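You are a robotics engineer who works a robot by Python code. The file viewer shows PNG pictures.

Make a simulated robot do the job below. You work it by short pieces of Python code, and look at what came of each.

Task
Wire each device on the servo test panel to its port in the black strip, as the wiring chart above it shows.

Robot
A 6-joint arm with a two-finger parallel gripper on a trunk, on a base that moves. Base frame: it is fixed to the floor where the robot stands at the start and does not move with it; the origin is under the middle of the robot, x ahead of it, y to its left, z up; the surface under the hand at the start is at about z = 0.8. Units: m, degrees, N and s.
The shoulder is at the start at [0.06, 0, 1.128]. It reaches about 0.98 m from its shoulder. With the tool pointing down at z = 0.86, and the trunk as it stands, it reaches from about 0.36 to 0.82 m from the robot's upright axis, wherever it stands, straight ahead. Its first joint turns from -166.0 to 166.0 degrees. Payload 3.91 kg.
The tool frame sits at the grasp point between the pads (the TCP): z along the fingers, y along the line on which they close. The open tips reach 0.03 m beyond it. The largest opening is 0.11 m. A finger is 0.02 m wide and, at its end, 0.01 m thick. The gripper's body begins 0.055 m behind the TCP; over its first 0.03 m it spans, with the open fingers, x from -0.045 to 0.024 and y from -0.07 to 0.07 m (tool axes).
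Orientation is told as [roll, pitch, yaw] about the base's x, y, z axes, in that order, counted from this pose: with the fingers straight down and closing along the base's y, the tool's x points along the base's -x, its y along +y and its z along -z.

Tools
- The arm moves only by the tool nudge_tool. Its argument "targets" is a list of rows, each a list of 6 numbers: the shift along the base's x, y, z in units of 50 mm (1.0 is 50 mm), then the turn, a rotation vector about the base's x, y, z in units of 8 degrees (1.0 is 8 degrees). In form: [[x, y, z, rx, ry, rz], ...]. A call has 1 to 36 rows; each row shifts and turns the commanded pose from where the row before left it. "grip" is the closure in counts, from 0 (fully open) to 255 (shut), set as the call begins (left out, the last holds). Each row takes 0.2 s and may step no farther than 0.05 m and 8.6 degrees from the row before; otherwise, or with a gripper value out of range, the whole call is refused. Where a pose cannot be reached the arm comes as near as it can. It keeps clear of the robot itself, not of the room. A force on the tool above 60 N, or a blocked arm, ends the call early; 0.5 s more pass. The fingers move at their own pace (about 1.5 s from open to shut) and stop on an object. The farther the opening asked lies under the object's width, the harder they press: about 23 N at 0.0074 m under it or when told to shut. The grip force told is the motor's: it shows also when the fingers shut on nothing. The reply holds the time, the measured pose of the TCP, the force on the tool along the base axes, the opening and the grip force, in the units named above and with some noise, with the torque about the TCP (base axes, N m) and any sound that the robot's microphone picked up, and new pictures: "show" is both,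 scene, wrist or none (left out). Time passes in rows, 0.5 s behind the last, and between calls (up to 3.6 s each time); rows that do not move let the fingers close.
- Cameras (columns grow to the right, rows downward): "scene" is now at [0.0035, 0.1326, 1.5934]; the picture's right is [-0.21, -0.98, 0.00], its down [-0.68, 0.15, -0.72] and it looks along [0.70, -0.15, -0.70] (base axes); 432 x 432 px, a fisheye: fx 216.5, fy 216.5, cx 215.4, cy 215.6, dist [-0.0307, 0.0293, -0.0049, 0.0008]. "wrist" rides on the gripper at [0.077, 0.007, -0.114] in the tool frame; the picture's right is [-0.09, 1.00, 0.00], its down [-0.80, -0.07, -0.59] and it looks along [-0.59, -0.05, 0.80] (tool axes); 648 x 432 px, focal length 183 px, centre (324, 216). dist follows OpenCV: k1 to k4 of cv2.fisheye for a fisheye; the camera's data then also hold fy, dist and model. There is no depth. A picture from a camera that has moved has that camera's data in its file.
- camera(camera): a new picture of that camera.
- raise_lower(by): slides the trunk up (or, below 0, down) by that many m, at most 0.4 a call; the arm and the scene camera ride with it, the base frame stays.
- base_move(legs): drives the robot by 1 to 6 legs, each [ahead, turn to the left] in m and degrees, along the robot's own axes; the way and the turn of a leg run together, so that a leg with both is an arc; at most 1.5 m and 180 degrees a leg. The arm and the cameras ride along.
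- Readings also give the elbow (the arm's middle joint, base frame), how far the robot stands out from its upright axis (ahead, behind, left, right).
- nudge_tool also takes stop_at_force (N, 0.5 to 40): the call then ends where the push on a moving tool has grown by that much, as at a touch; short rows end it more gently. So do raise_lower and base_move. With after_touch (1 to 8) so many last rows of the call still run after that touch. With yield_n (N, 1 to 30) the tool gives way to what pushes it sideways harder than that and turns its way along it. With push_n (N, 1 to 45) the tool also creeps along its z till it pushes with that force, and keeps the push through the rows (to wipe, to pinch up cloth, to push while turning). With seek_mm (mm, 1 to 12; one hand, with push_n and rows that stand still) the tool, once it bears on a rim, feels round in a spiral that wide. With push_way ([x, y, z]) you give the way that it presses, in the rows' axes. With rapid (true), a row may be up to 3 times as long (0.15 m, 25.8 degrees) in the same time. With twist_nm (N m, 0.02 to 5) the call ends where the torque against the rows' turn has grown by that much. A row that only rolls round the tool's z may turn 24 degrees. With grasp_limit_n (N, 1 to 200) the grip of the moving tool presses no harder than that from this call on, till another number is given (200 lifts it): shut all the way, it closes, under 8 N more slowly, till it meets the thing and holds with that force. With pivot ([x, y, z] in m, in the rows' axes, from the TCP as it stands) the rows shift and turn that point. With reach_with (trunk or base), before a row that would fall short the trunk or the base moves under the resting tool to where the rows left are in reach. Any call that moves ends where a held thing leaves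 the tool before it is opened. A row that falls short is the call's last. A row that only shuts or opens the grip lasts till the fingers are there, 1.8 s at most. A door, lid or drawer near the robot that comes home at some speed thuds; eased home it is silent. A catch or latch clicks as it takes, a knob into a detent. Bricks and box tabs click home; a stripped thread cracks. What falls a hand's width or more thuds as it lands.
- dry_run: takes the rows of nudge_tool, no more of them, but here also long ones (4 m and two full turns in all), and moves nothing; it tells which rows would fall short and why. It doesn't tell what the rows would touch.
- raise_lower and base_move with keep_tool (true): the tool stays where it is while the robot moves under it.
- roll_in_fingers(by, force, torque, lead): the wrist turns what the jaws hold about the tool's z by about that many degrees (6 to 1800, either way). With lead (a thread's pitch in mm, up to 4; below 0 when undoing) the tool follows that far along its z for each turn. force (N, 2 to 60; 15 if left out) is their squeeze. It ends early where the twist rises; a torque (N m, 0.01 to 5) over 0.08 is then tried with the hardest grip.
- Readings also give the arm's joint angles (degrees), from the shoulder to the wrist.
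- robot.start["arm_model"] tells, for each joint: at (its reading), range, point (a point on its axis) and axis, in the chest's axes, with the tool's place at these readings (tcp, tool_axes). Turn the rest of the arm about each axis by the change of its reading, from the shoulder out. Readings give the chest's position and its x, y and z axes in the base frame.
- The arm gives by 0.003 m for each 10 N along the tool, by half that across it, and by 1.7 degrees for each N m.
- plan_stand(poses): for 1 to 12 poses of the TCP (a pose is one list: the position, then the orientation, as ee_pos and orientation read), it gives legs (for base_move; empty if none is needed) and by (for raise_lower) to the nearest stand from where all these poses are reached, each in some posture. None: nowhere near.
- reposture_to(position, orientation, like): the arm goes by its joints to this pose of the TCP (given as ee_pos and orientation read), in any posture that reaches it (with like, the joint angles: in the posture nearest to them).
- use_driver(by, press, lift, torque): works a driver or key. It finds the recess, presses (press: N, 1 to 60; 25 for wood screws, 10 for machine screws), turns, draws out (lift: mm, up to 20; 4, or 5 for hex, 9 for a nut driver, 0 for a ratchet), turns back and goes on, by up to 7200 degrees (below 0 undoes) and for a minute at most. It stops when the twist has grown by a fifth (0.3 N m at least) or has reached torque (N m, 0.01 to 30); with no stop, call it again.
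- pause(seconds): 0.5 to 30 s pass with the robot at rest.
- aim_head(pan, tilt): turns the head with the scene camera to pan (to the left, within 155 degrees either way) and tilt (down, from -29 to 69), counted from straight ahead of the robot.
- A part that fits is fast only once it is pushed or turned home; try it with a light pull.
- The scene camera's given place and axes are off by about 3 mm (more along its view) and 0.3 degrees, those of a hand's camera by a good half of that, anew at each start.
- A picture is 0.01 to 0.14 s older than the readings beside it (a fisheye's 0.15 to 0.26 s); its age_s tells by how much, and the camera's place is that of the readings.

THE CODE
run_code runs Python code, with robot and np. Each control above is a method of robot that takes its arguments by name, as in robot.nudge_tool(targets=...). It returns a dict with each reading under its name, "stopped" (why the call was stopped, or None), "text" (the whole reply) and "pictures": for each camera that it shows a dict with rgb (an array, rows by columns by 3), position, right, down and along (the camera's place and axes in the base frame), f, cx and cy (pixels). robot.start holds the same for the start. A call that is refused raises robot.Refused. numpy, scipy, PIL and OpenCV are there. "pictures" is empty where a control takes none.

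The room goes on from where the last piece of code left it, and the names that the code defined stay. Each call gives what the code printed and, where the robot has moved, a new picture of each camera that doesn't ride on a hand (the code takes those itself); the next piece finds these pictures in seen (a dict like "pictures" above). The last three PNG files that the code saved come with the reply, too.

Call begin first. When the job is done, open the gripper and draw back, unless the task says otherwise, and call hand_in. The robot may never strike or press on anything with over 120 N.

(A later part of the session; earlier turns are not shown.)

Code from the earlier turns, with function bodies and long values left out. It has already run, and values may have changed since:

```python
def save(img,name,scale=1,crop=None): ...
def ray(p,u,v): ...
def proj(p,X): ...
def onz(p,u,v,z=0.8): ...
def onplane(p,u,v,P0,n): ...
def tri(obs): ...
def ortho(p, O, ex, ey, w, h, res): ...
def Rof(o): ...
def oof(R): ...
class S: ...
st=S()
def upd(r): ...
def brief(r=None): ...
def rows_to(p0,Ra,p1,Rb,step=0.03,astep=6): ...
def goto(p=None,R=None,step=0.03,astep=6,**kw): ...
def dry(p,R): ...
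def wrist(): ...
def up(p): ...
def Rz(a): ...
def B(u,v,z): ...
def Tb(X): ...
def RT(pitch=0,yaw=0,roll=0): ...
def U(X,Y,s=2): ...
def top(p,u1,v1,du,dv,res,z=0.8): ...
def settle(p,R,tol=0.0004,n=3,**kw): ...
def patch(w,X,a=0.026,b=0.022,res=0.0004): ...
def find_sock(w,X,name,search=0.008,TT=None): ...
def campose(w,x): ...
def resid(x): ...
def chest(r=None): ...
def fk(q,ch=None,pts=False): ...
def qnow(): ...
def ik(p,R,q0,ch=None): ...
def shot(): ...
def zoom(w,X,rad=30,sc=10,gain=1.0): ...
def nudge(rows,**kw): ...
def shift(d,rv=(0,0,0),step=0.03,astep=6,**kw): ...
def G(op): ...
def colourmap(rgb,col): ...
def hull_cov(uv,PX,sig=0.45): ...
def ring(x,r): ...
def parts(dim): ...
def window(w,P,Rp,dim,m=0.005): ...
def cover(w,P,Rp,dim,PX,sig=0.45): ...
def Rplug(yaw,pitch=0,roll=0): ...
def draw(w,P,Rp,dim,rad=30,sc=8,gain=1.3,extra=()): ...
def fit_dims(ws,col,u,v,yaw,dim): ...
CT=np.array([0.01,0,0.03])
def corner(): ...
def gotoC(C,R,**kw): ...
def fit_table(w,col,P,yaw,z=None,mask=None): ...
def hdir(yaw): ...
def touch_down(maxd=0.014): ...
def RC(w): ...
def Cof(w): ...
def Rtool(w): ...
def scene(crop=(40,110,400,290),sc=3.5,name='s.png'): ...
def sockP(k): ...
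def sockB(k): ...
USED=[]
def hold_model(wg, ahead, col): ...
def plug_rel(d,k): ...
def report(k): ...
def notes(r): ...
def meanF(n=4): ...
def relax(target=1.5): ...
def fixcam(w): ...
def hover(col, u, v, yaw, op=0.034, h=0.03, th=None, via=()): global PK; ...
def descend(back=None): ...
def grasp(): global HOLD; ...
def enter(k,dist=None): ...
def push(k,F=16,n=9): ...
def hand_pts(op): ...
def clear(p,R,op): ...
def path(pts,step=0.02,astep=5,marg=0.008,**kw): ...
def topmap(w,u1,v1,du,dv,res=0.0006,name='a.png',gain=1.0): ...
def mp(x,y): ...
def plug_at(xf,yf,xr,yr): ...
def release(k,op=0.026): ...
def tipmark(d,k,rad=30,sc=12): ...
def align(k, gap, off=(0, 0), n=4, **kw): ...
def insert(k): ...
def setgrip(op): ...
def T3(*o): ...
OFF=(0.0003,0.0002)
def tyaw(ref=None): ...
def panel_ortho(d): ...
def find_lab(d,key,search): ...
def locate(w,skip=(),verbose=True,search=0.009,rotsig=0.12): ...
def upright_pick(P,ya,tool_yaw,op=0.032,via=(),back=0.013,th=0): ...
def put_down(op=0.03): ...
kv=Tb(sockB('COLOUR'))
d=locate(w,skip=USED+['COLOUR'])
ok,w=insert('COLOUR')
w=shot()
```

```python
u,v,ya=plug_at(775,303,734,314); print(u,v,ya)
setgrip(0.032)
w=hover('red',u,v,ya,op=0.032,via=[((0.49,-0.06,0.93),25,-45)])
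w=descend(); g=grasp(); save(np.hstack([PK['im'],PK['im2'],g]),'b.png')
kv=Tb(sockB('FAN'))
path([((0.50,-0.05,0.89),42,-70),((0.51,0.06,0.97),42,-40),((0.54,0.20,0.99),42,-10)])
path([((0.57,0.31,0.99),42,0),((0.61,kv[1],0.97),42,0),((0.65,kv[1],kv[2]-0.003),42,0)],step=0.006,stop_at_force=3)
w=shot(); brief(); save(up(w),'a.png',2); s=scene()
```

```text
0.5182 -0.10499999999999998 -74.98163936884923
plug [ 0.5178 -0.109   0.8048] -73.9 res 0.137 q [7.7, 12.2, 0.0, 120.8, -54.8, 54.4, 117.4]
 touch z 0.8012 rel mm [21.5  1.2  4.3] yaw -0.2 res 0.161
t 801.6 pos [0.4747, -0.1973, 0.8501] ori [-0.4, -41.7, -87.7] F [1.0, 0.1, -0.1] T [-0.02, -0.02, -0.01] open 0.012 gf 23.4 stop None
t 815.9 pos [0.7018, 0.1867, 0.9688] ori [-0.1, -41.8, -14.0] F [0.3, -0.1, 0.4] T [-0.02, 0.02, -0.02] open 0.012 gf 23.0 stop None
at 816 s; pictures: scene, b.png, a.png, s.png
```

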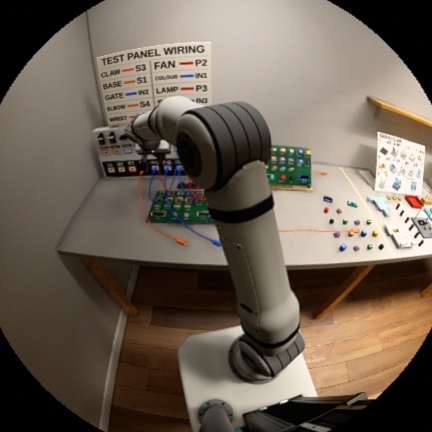

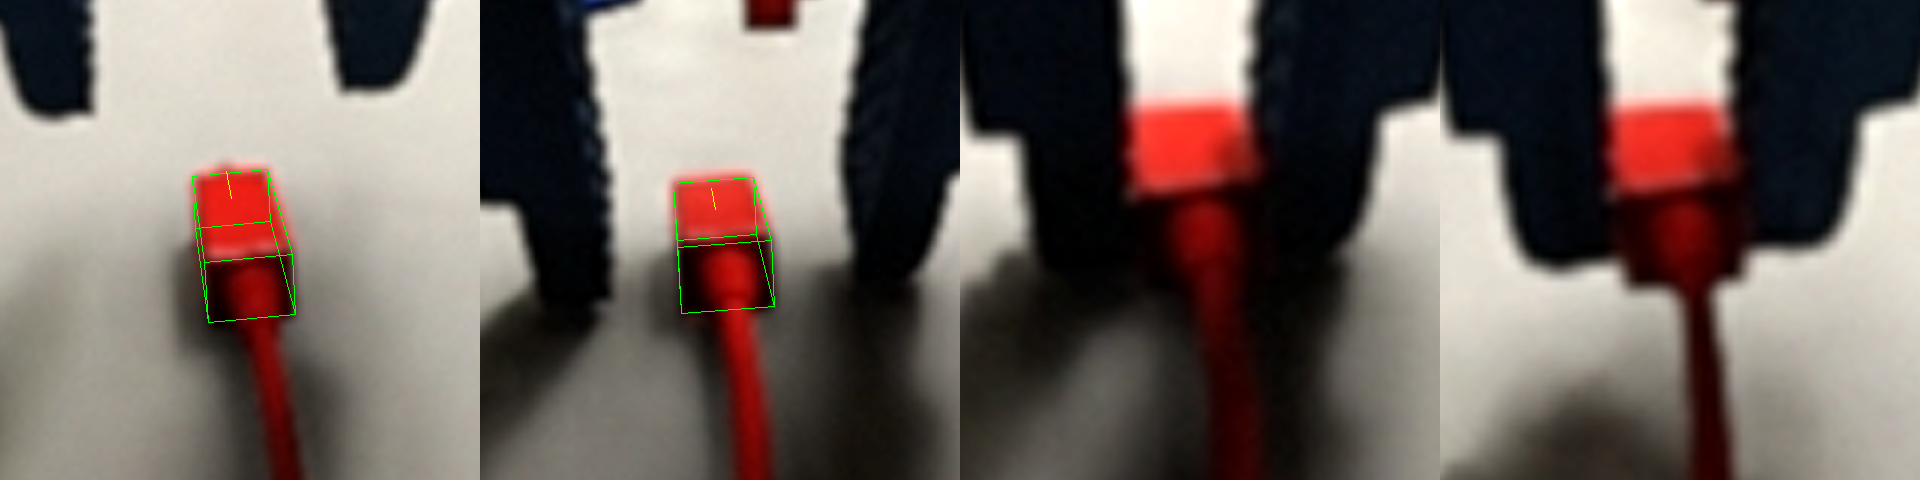

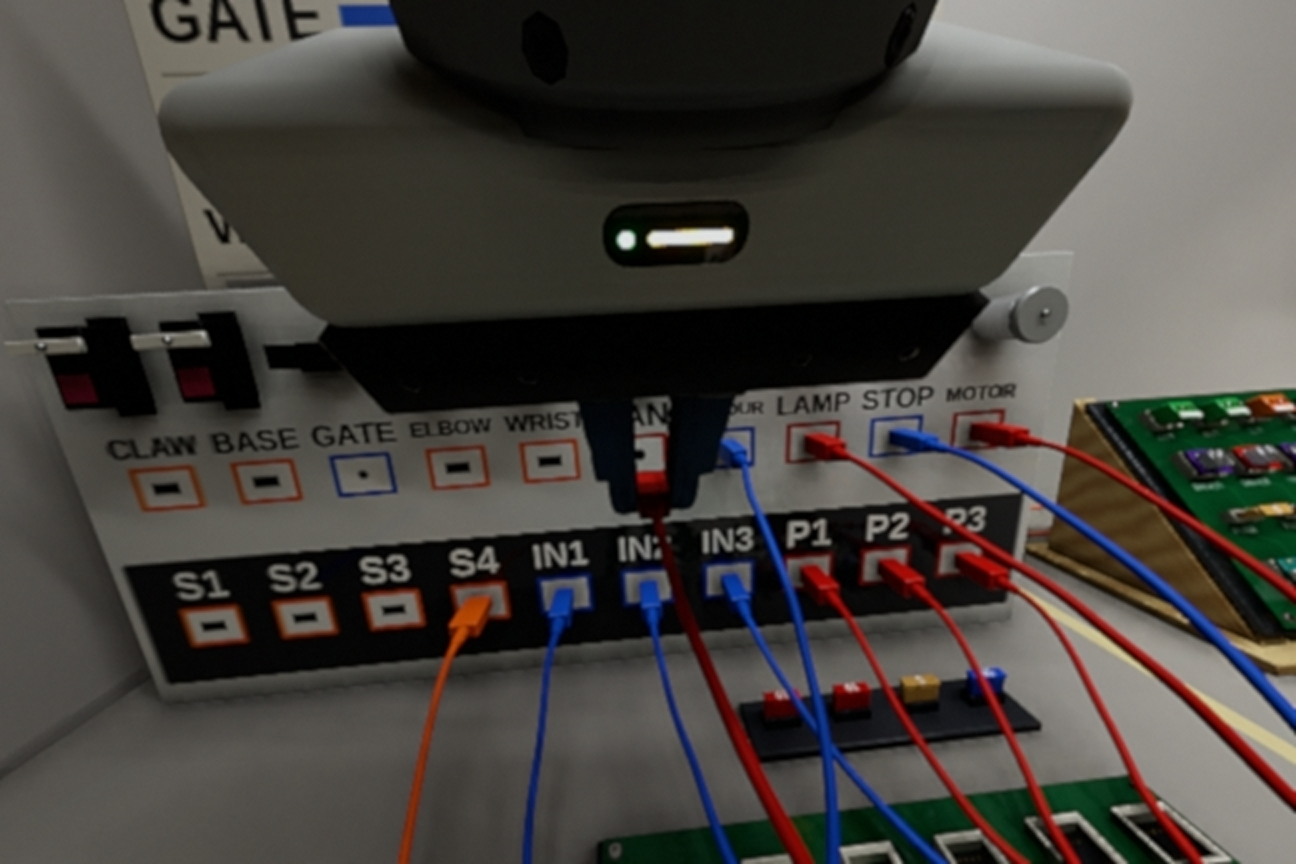

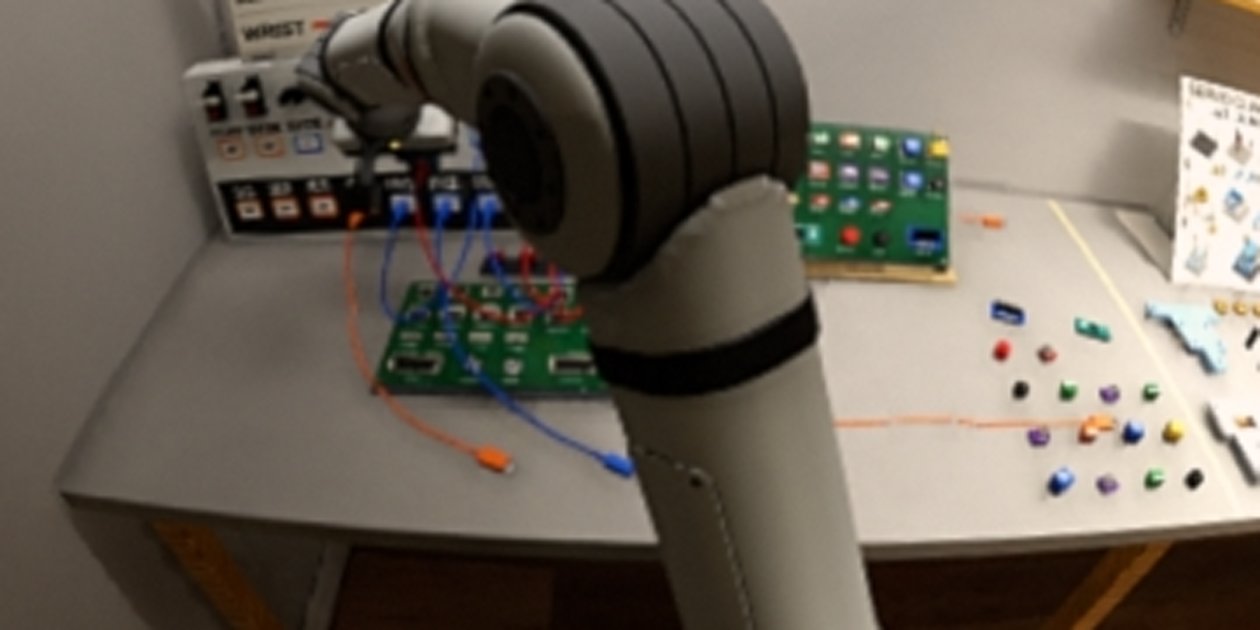

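```python
d=align('FAN',0.003,(0.0003,0.0))
ok,w=insert('FAN'); print(ok)
save(zoom(w,sockB('FAN'),50,8,1.8),'b.png')
if ok:
    path([((0.60,0.34,1.02),30,0),((0.42,-0.12,0.99),0,0)],grip=G(0.11))
    w=shot(); topmap(w,0.64,0.20,0.36,0.66,0.0005)
```

```text
locate n 22 err 0.07 0.25 shift mm [-0.6 -0.6 -1.7] rot [-0.04  0.02  0.06]
 tip [-45.91  -2.22   0.63] ang [-0.08 -0.24 -0.07]
 tip [-9.25  1.72  0.75] est [-9.25  1.72  0.75] ang [-0.07 -0.25 -0.06]
 tip [-6.36  0.6   1.13] est [-6.68  0.45  0.57] ang [-0.07 -0.24 -0.06]
 tip [-4.96 -0.25  0.47] est [-4.99  0.12  0.16] ang [-0.08 -0.23 -0.07]
 tip [-2.81 -0.09  0.05] est [-2.95  0.2   0.01] ang [-0.08 -0.21 -0.06]
["stopped in row 13: the force on the tool changed by as much as was asked; the commanded pose now lies on the row's line, as far along as the tool got"] F [-0.5 -0.1 -0.6]
 tip [ 3.64  0.2  -0.25] ang [-0.07 -0.22 -0.07] F [-0.5  0.  -0.4] open 0.012
['heard: snap'] F [-15.8  -0.   -1.4]
 tip [ 9.25  0.24 -0.28] ang [-0.22  0.35  0.01] F [-16.   -0.1  -0.7] open 0.012
[] F [-18.   -0.5  -0.5]
 tip [ 9.25  0.24 -0.29] ang [-0.19  0.45 -0.01] F [-18.   -0.6  -0.8] open 0.012
C to panel [-21.7   0.2  -4.3]
 tip [ 9.24  0.23 -0.23] ang [-0.18 -0.34  0.01] F [ 2.7 -0.3  1.1] open 0.012
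[] F [ 0.1  0.3 -1.7]
True
at 847 s; pictures: scene, b.png, a.png
```

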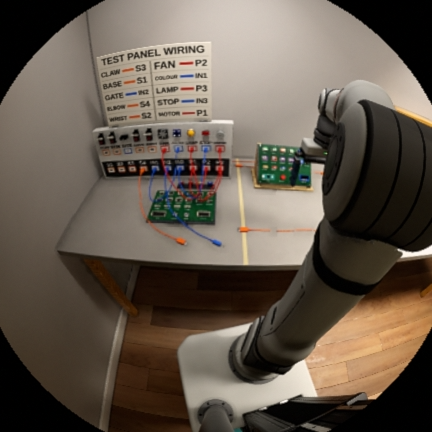

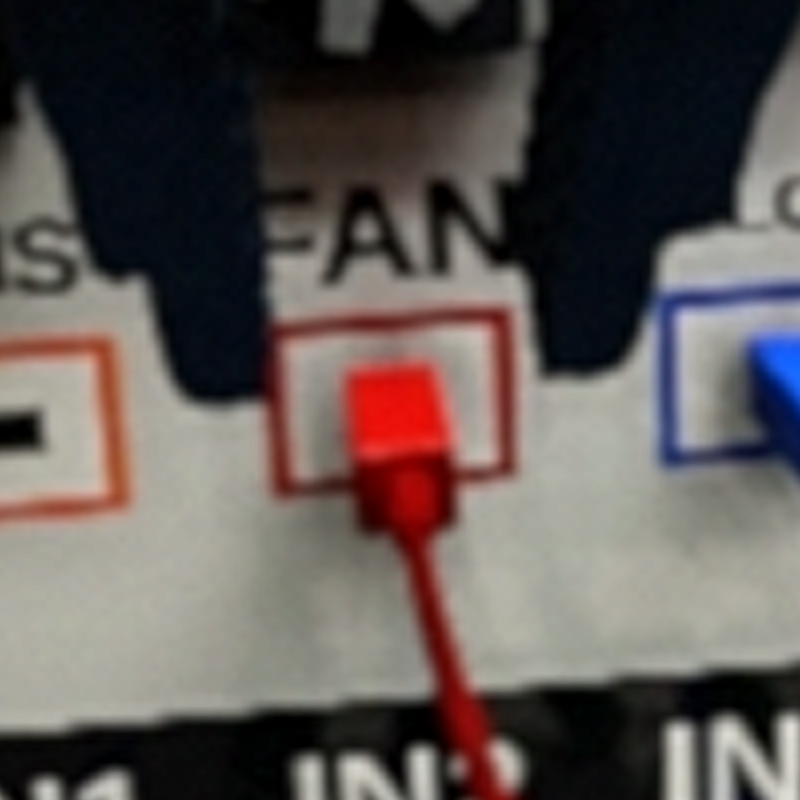

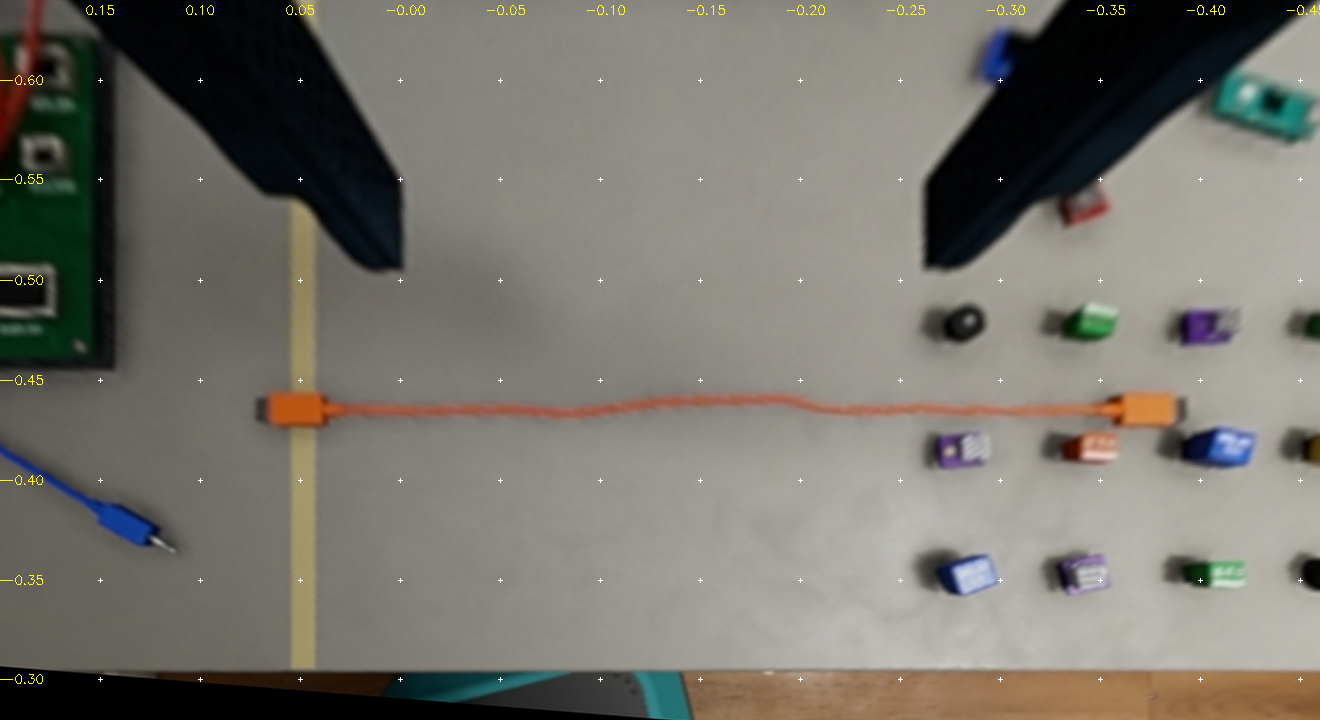

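```python
u,v,ya=plug_at(268,410,326,410); print(u,v,ya)
setgrip(0.034)
w=hover('orange',u,v,90,op=0.034,via=[((0.43,0.0,0.93),25,50)])
w=descend(0.0205); g=grasp(); save(np.hstack([PK['im'],PK['im2'],g]),'b.png')
path([((0.452,0.06,0.86),42,90),((0.455,0.21,0.91),42,90)],step=0.008)
s=scene((120,130,400,290),4.5)
```

```text
0.435 0.066 90.0
plug [0.4363 0.0651 0.8038] 90.6 res 0.15 q [31.4, 9.5, 0.0, 124.7, 43.5, 67.7, -132.3]
 touch z 0.8013 rel mm [23.7  0.7  3.3] yaw -0.2 res 0.16
 touch z 0.8001 rel mm [20.6 -1.   3.3] yaw 0.3 res 0.164
t 865.1 pos [0.4317, -0.0703, 0.8493] ori [0.0, -41.9, 76.3] F [-0.8, 0.4, -0.3] T [0.0, -0.02, -0.03] open 0.0151 gf 23.1 stop None
at 871 s; pictures: scene, b.png, s.png
```

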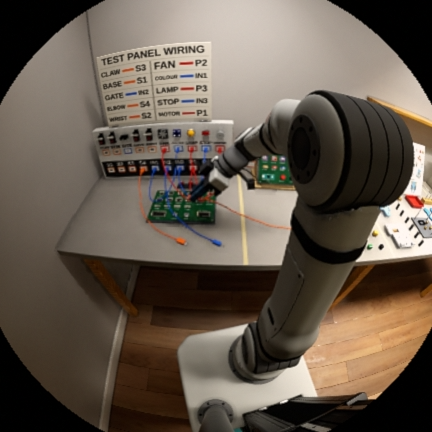

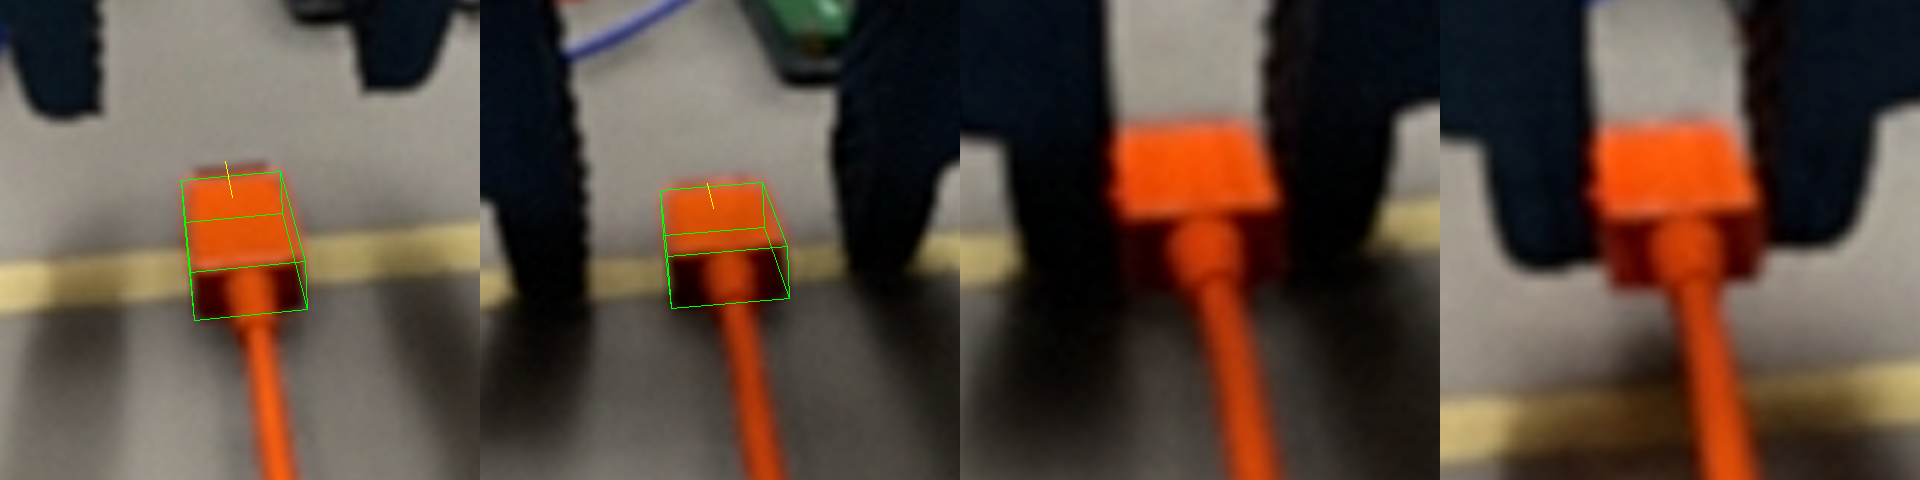

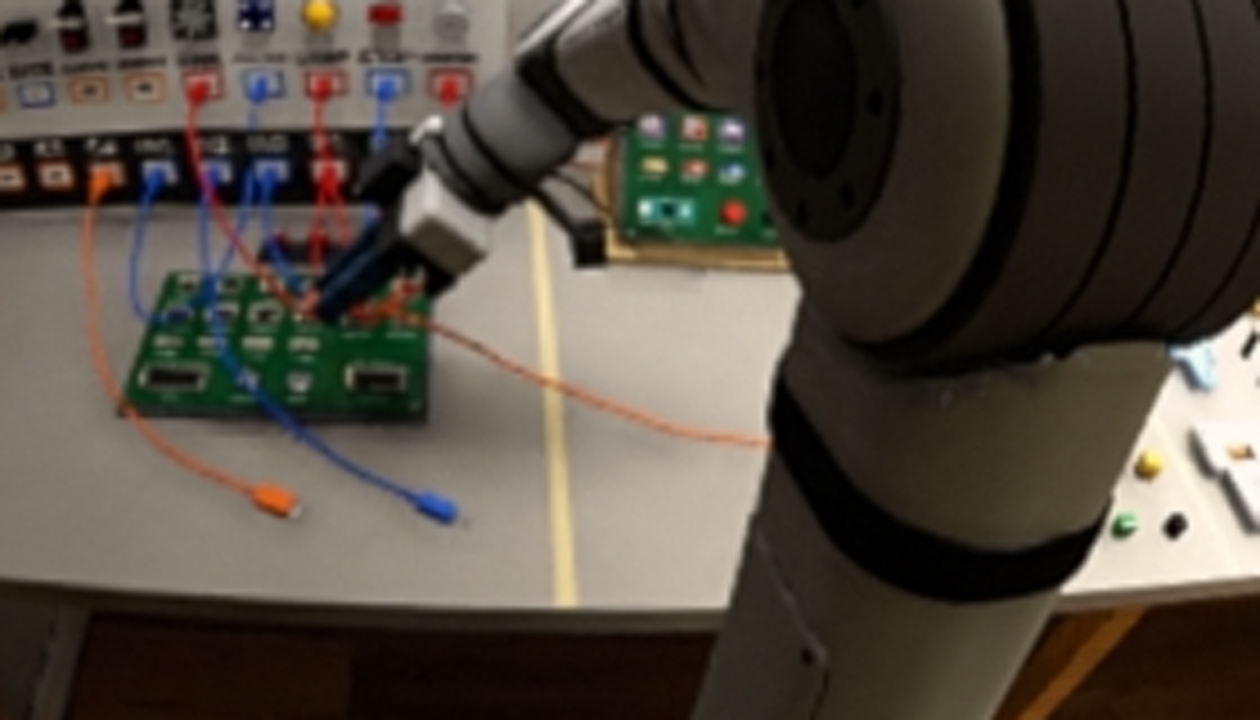

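```python
r=upd(robot.raise_lower(by=0.17,keep_tool=True))
path([((0.455,0.20,1.05),42,90),((0.455,0.10,1.20),42,90),((0.45,0.08,1.29),42,90)],step=0.008)
robot.pause(seconds=3)
path([((0.39,0.38,1.29),42,45)],step=0.008,astep=2)
robot.pause(seconds=4)
s=scene((20,80,400,320),3.2,'s1.png'); brief(); print(st.r['joint angles'])
```

```text
t 897.3 pos [0.4562, 0.2678, 1.3193] ori [-0.3, -42.2, 31.4] F [-1.3, -0.1, -0.8] T [-0.02, -0.03, -0.06] open 0.015 gf 23.1 stop None
[-35.2, -9.2, 0.0, 97.4, -3.7, 49.8, 5.1]
at 902 s; pictures: scene, s1.png
```

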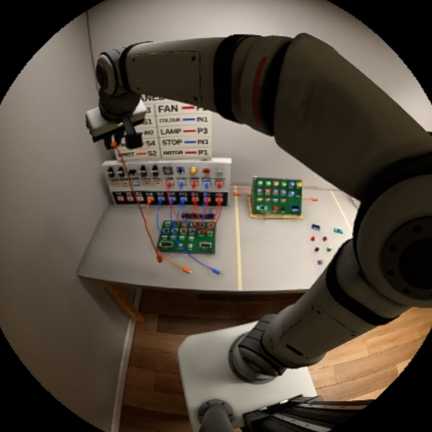

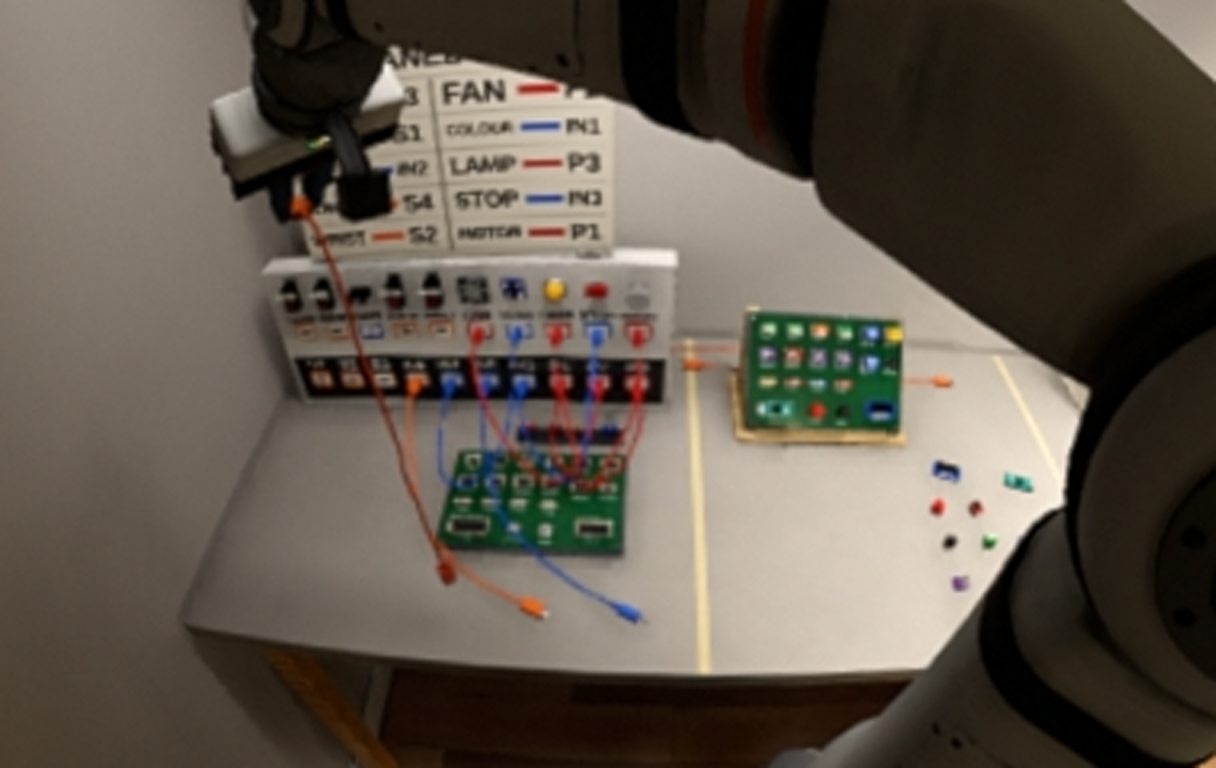

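```python
kv=Tb(sockB('S3'))
path([((0.385,0.38,1.23),42,45),((0.44,0.43,1.19),42,45),((0.51,0.51,1.13),42,42),((0.575,0.575,1.02),42,35),((0.615,0.55,0.92),42,10),((0.65,kv[1],kv[2]-0.002),42,0)],step=0.008)
d=align('S3',0.003,(0.0004,0.0001))
w=shot(); d=locate(w,skip=USED+['S3']); save(tipmark(d,'S3',30,8),'b.png'); save(up(w),'a.png',2); s=scene((20,130,300,320),4)
```

```text
locate n 10 err 0.04 0.14 shift mm [-0.7 -0.5 -0. ] rot [ 0.11  0.09 -0.02]
 tip [-43.92  -1.54   3.2 ] ang [ 0.22  0.25 -0.01]
 tip [-8.93  0.02  0.7 ] est [-8.93  0.02  0.7 ] ang [ 0.24  0.38 -0.02]
 tip [-6.83  0.19  0.35] est [-6.91  0.29  0.23] ang [ 0.24  0.35 -0.  ]
 tip [-4.63  1.4   0.96] est [-4.88  0.73  0.39] ang [ 0.24  0.4  -0.03]
 tip [-3.17  0.58 -0.38] est [-3.04  0.44 -0.02] ang [ 0.23  0.26 -0.02]
locate n 8 err 0.07 0.2 shift mm [-0.8 -0.6 -0.8] rot [0.07 0.11 0.02]
at 926 s; pictures: scene, b.png, a.png, s.png
```

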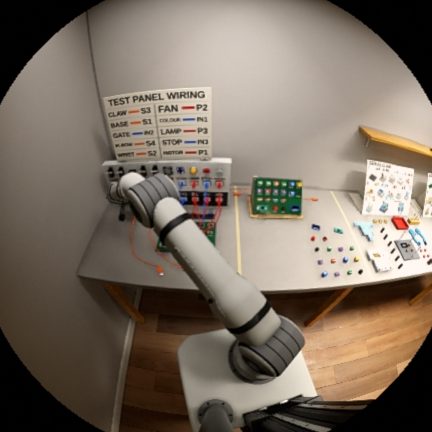

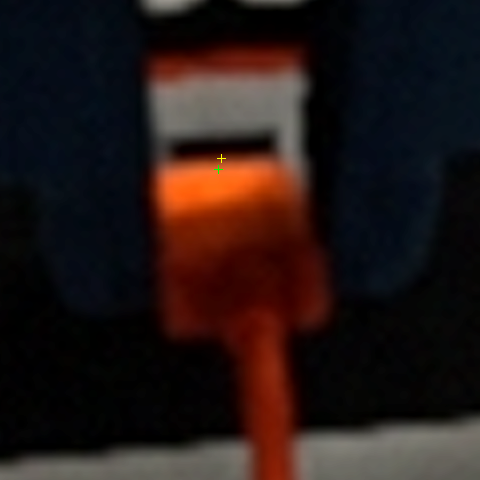

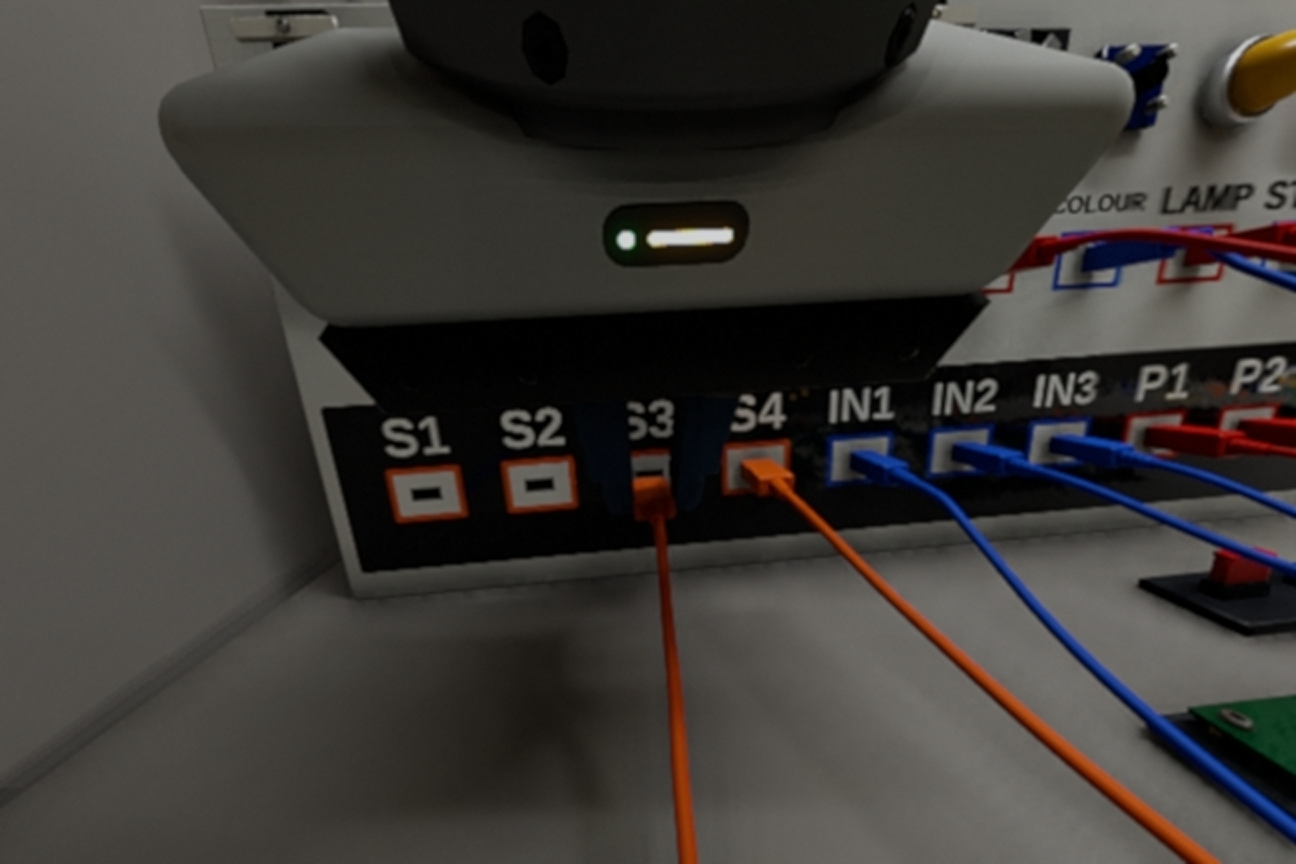

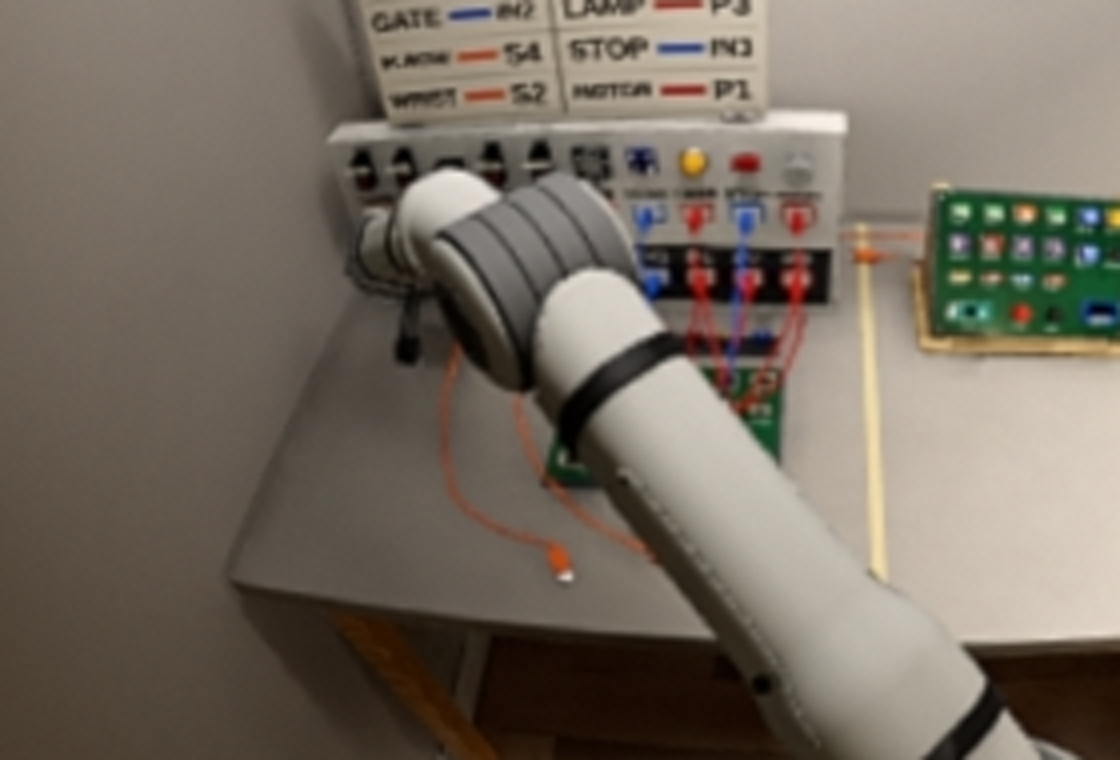

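```python
ok,w=insert('S3'); print(ok)
save(zoom(w,sockB('S3'),50,8,1.8),'b.png')
if ok:
    path([((0.58,0.50,0.98),30,0),((0.42,0.30,0.98),0,0)],grip=G(0.11))
    w=shot(); topmap(w,0.66,0.62,0.38,0.62,0.0005,gain=1.3)
```

```text
["stopped in row 15: the force on the tool changed by as much as was asked; the commanded pose now lies on the row's line, as far along as the tool got"] F [-0.8  0.   1. ]
 tip [5.03 0.16 0.15] ang [ 0.13  0.34 -0.16] F [-0.1 -0.3  0.3] open 0.015
['heard: snap'] F [-16.8  -3.6   1.5]
 tip [10.98  0.31 -0.  ] ang [-0.14  1.17 -0.27] F [-17.1  -3.    0.8] open 0.015
[] F [-16.4  -3.2   1.2]
 tip [10.99  0.32 -0.  ] ang [-0.13  1.17 -0.27] F [-16.6  -2.8   0.4] open 0.015
C to panel [-21.7   0.5  -2.4]
 tip [10.97  0.3   0.14] ang [-0.09 -0.09 -0.23] F [ 2.8 -0.2  1.5] open 0.015
[] F [-0.8  0.9 -0.5]
True
at 948 s; pictures: scene, b.png, a.png
```

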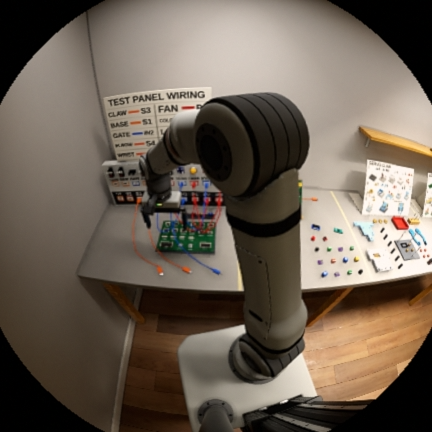

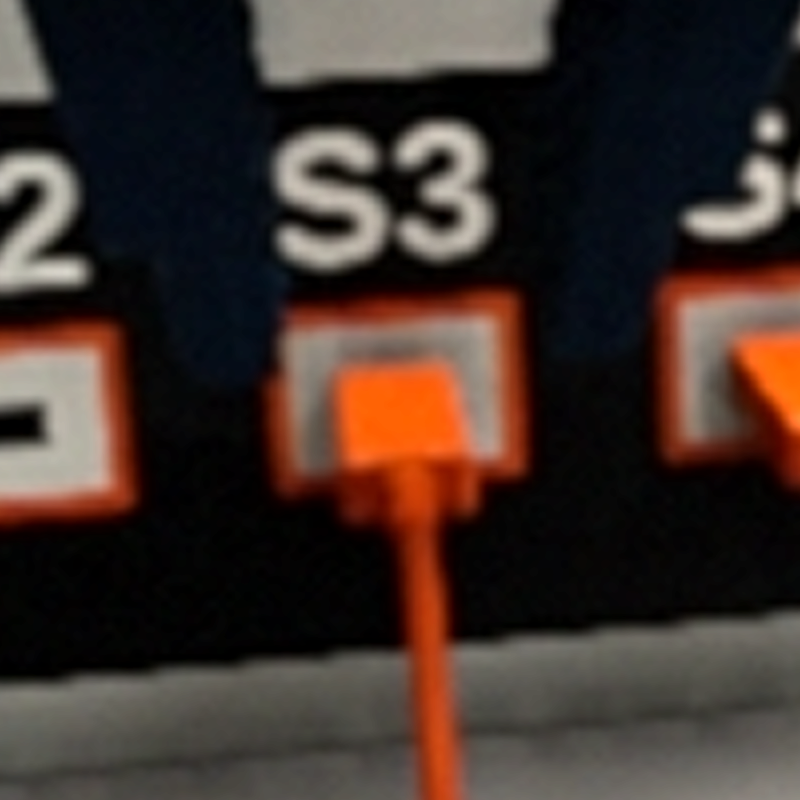

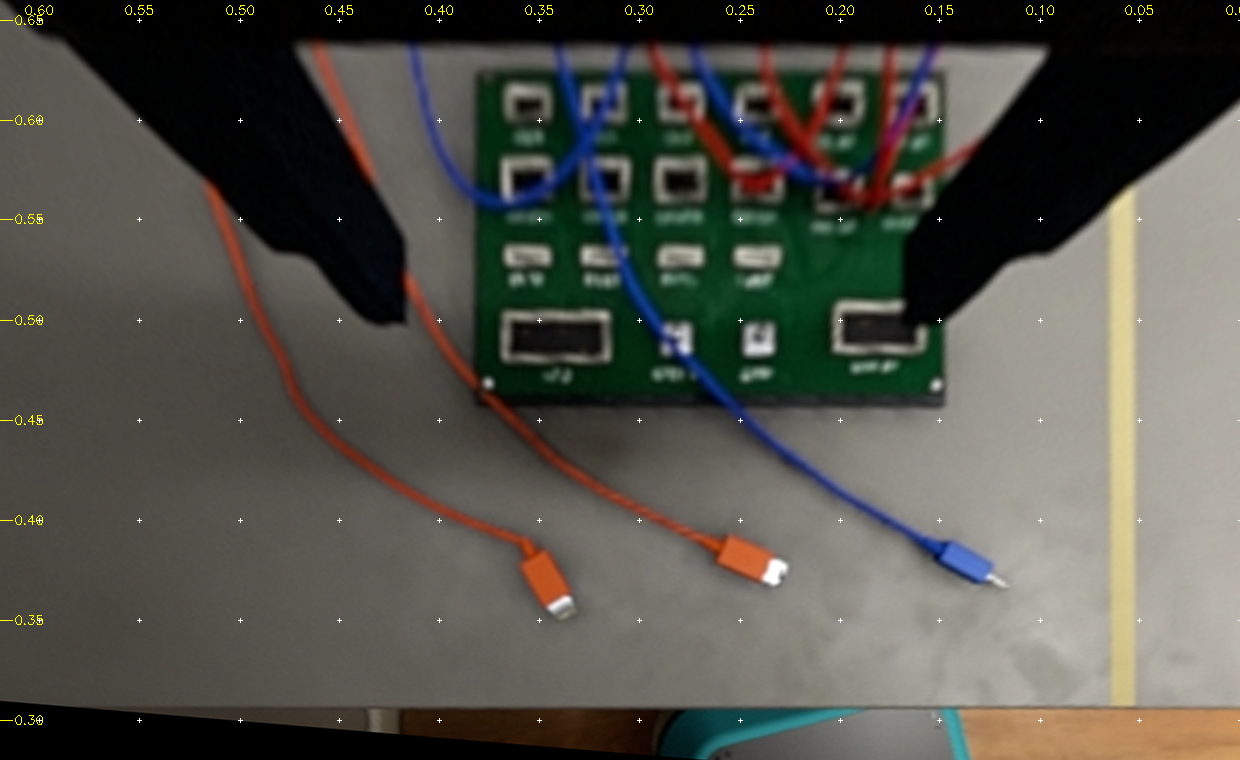

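```python
u,v,ya=plug_at(767,568,721,548); print(u,v,ya)
R=RT(42,ya); print(np.round(ik(B(u+0.008,v+0.02,0.80)-R@CT,R,[-30,40,100,-30,70,150])[0]))
setgrip(0.034)
w=hover('orange',u,v,ya,op=0.034,via=[((0.40,0.27,0.93),22,-60)])
w=descend(0.0205); g=grasp(); save(np.hstack([PK['im'],PK['im2'],g]),'b.png')
kv=Tb(sockB('ELBOW'))
path([((0.40,0.28,0.89),42,-105),((0.44,0.37,0.96),42,-65),((0.55,kv[1]-0.01,0.98),42,-10),((0.60,kv[1],0.96),42,0),((0.65,kv[1],kv[2]-0.002),42,0)])
w=shot(); save(up(w),'a.png',2)
```

```text
0.376 0.2365 -113.49856567595211
[-30.  46. 102. -15.  73. 168.]
plug [0.3759 0.2373 0.8038] -114.6 res 0.146 q [-30.4, 41.9, 0.0, 102.5, -14.8, 75.9, 166.9]
 touch z 0.7998 rel mm [23.9 -0.6  3.3] yaw 0.5 res 0.161
 touch z 0.8004 rel mm [19.9 -1.   3.3] yaw 0.4 res 0.156
t 966.2 pos [0.4403, 0.1627, 0.8514] ori [-0.1, -42.0, -128.8] F [-1.0, 0.1, -0.2] T [0.0, -0.01, 0.0] open 0.0148 gf 23.2 stop None
at 973 s; pictures: scene, b.png, a.png
```

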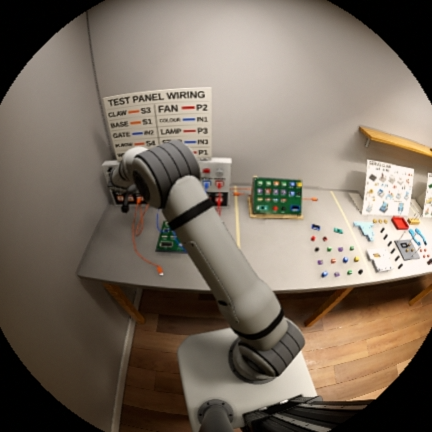

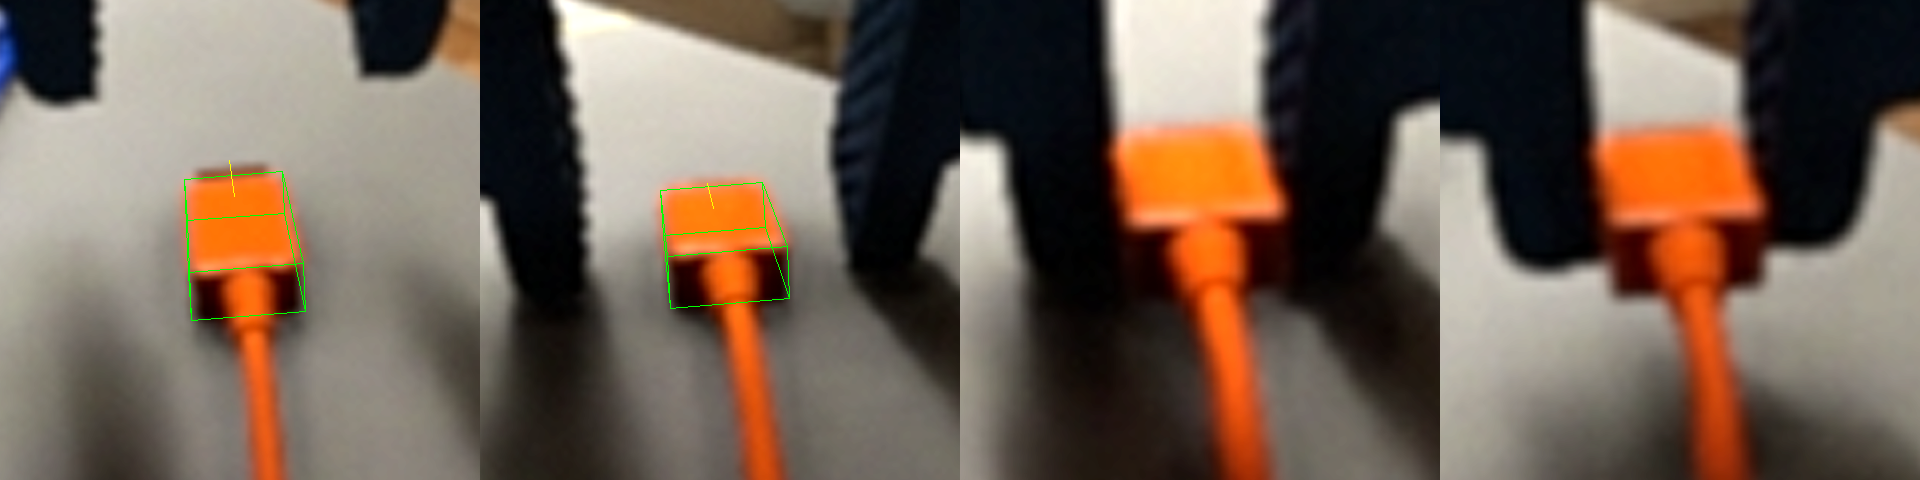

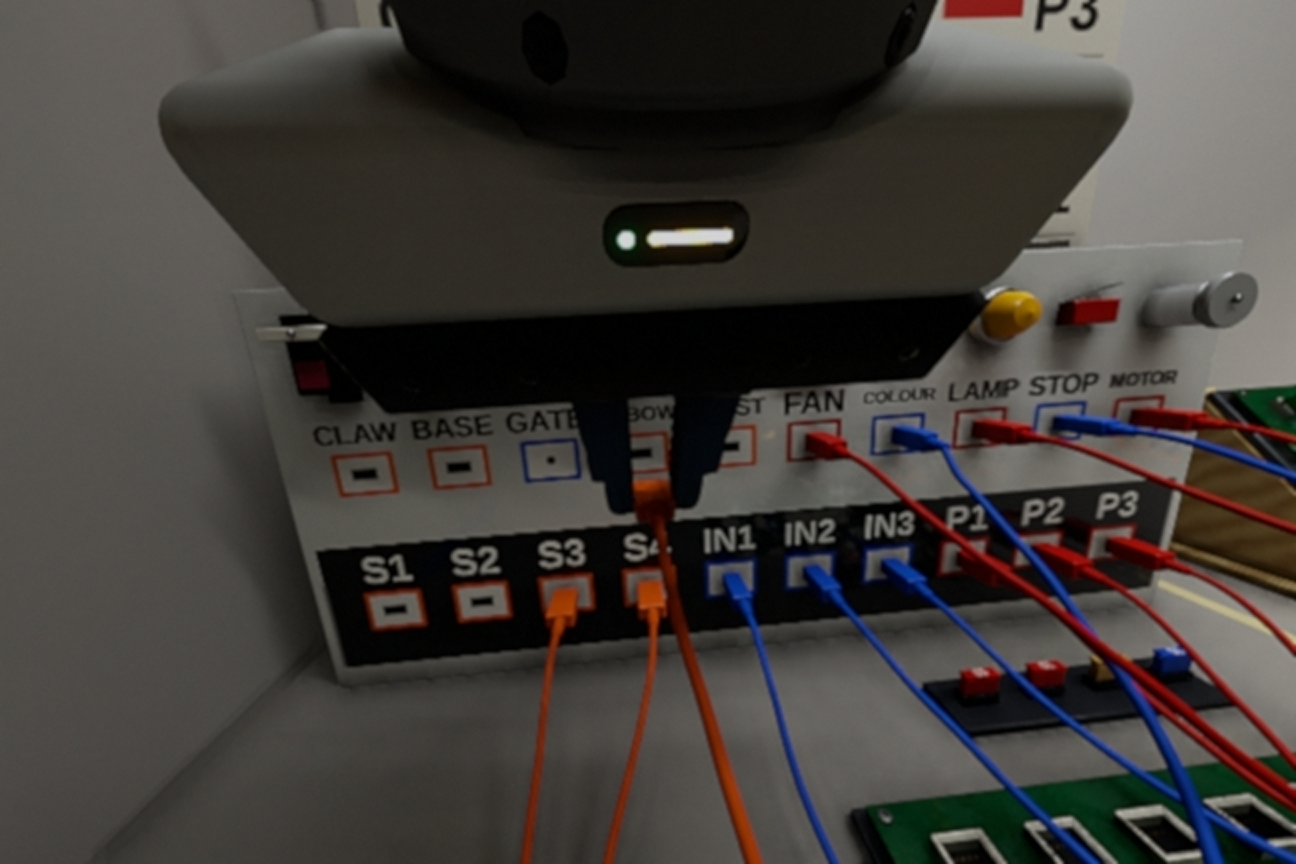

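```python
d=align('ELBOW',0.003,(0.0003,0.0))
ok,w=insert('ELBOW'); print(ok)
save(zoom(w,sockB('ELBOW'),50,8,1.8),'b.png')
if ok:
    path([((0.59,0.45,1.03),25,0),((0.48,0.40,1.02),5,0)],grip=G(0.11))
    w=shot(); save(up(w),'a.png',2)
    path([((0.52,-0.05,1.08),0,0)]); s=scene((20,130,400,320),3.3)
```

```text
locate n 18 err 0.07 0.24 shift mm [-0.8  0.3 -0.7] rot [-0.05  0.08  0.03]
 tip [-45.13  -1.78  -1.28] ang [ 0.14 -0.08  0.02]
 tip [-9.09  2.39  0.16] est [-9.09  2.39  0.16] ang [ 0.13 -0.12  0.02]
 tip [-7.38  0.17 -0.25] est [-7.19  0.24 -0.12] ang [ 0.14 -0.12  0.02]
 tip [-5.19  0.33 -0.69] est [-5.06  0.31 -0.23] ang [ 0.14 -0.11  0.02]
 tip [-3.52 -0.3  -0.55] est [-3.13  0.15 -0.14] ang [ 0.14 -0.13  0.  ]
["stopped in row 17: the force on the tool changed by as much as was asked; the commanded pose now lies on the row's line, as far along as the tool got"] F [-1.4  1.   0.9]
 tip [5.98 0.07 0.26] ang [ 0.22 -0.43  0.37] F [-0.4 -0.   2.1] open 0.0148
['heard: snap'] F [-16.2  -0.2   2.2]
 tip [11.64  0.27  0.2 ] ang [0.02 0.37 0.28] F [-15.3  -0.9   2.2] open 0.0148
[] F [-17.6  -1.7   3.6]
 tip [11.67  0.28  0.18] ang [0.   0.51 0.26] F [-17.6  -1.2   2.7] open 0.0148
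C to panel [-20.2   0.1  -2.6]
 tip [11.61  0.25  0.26] ang [ 0.01 -0.2   0.26] F [2.4 0.5 1.3] open 0.0148
[] F [ 0.5 -0.4  0. ]
True
at 1007 s; pictures: scene, b.png, a.png, s.png
```

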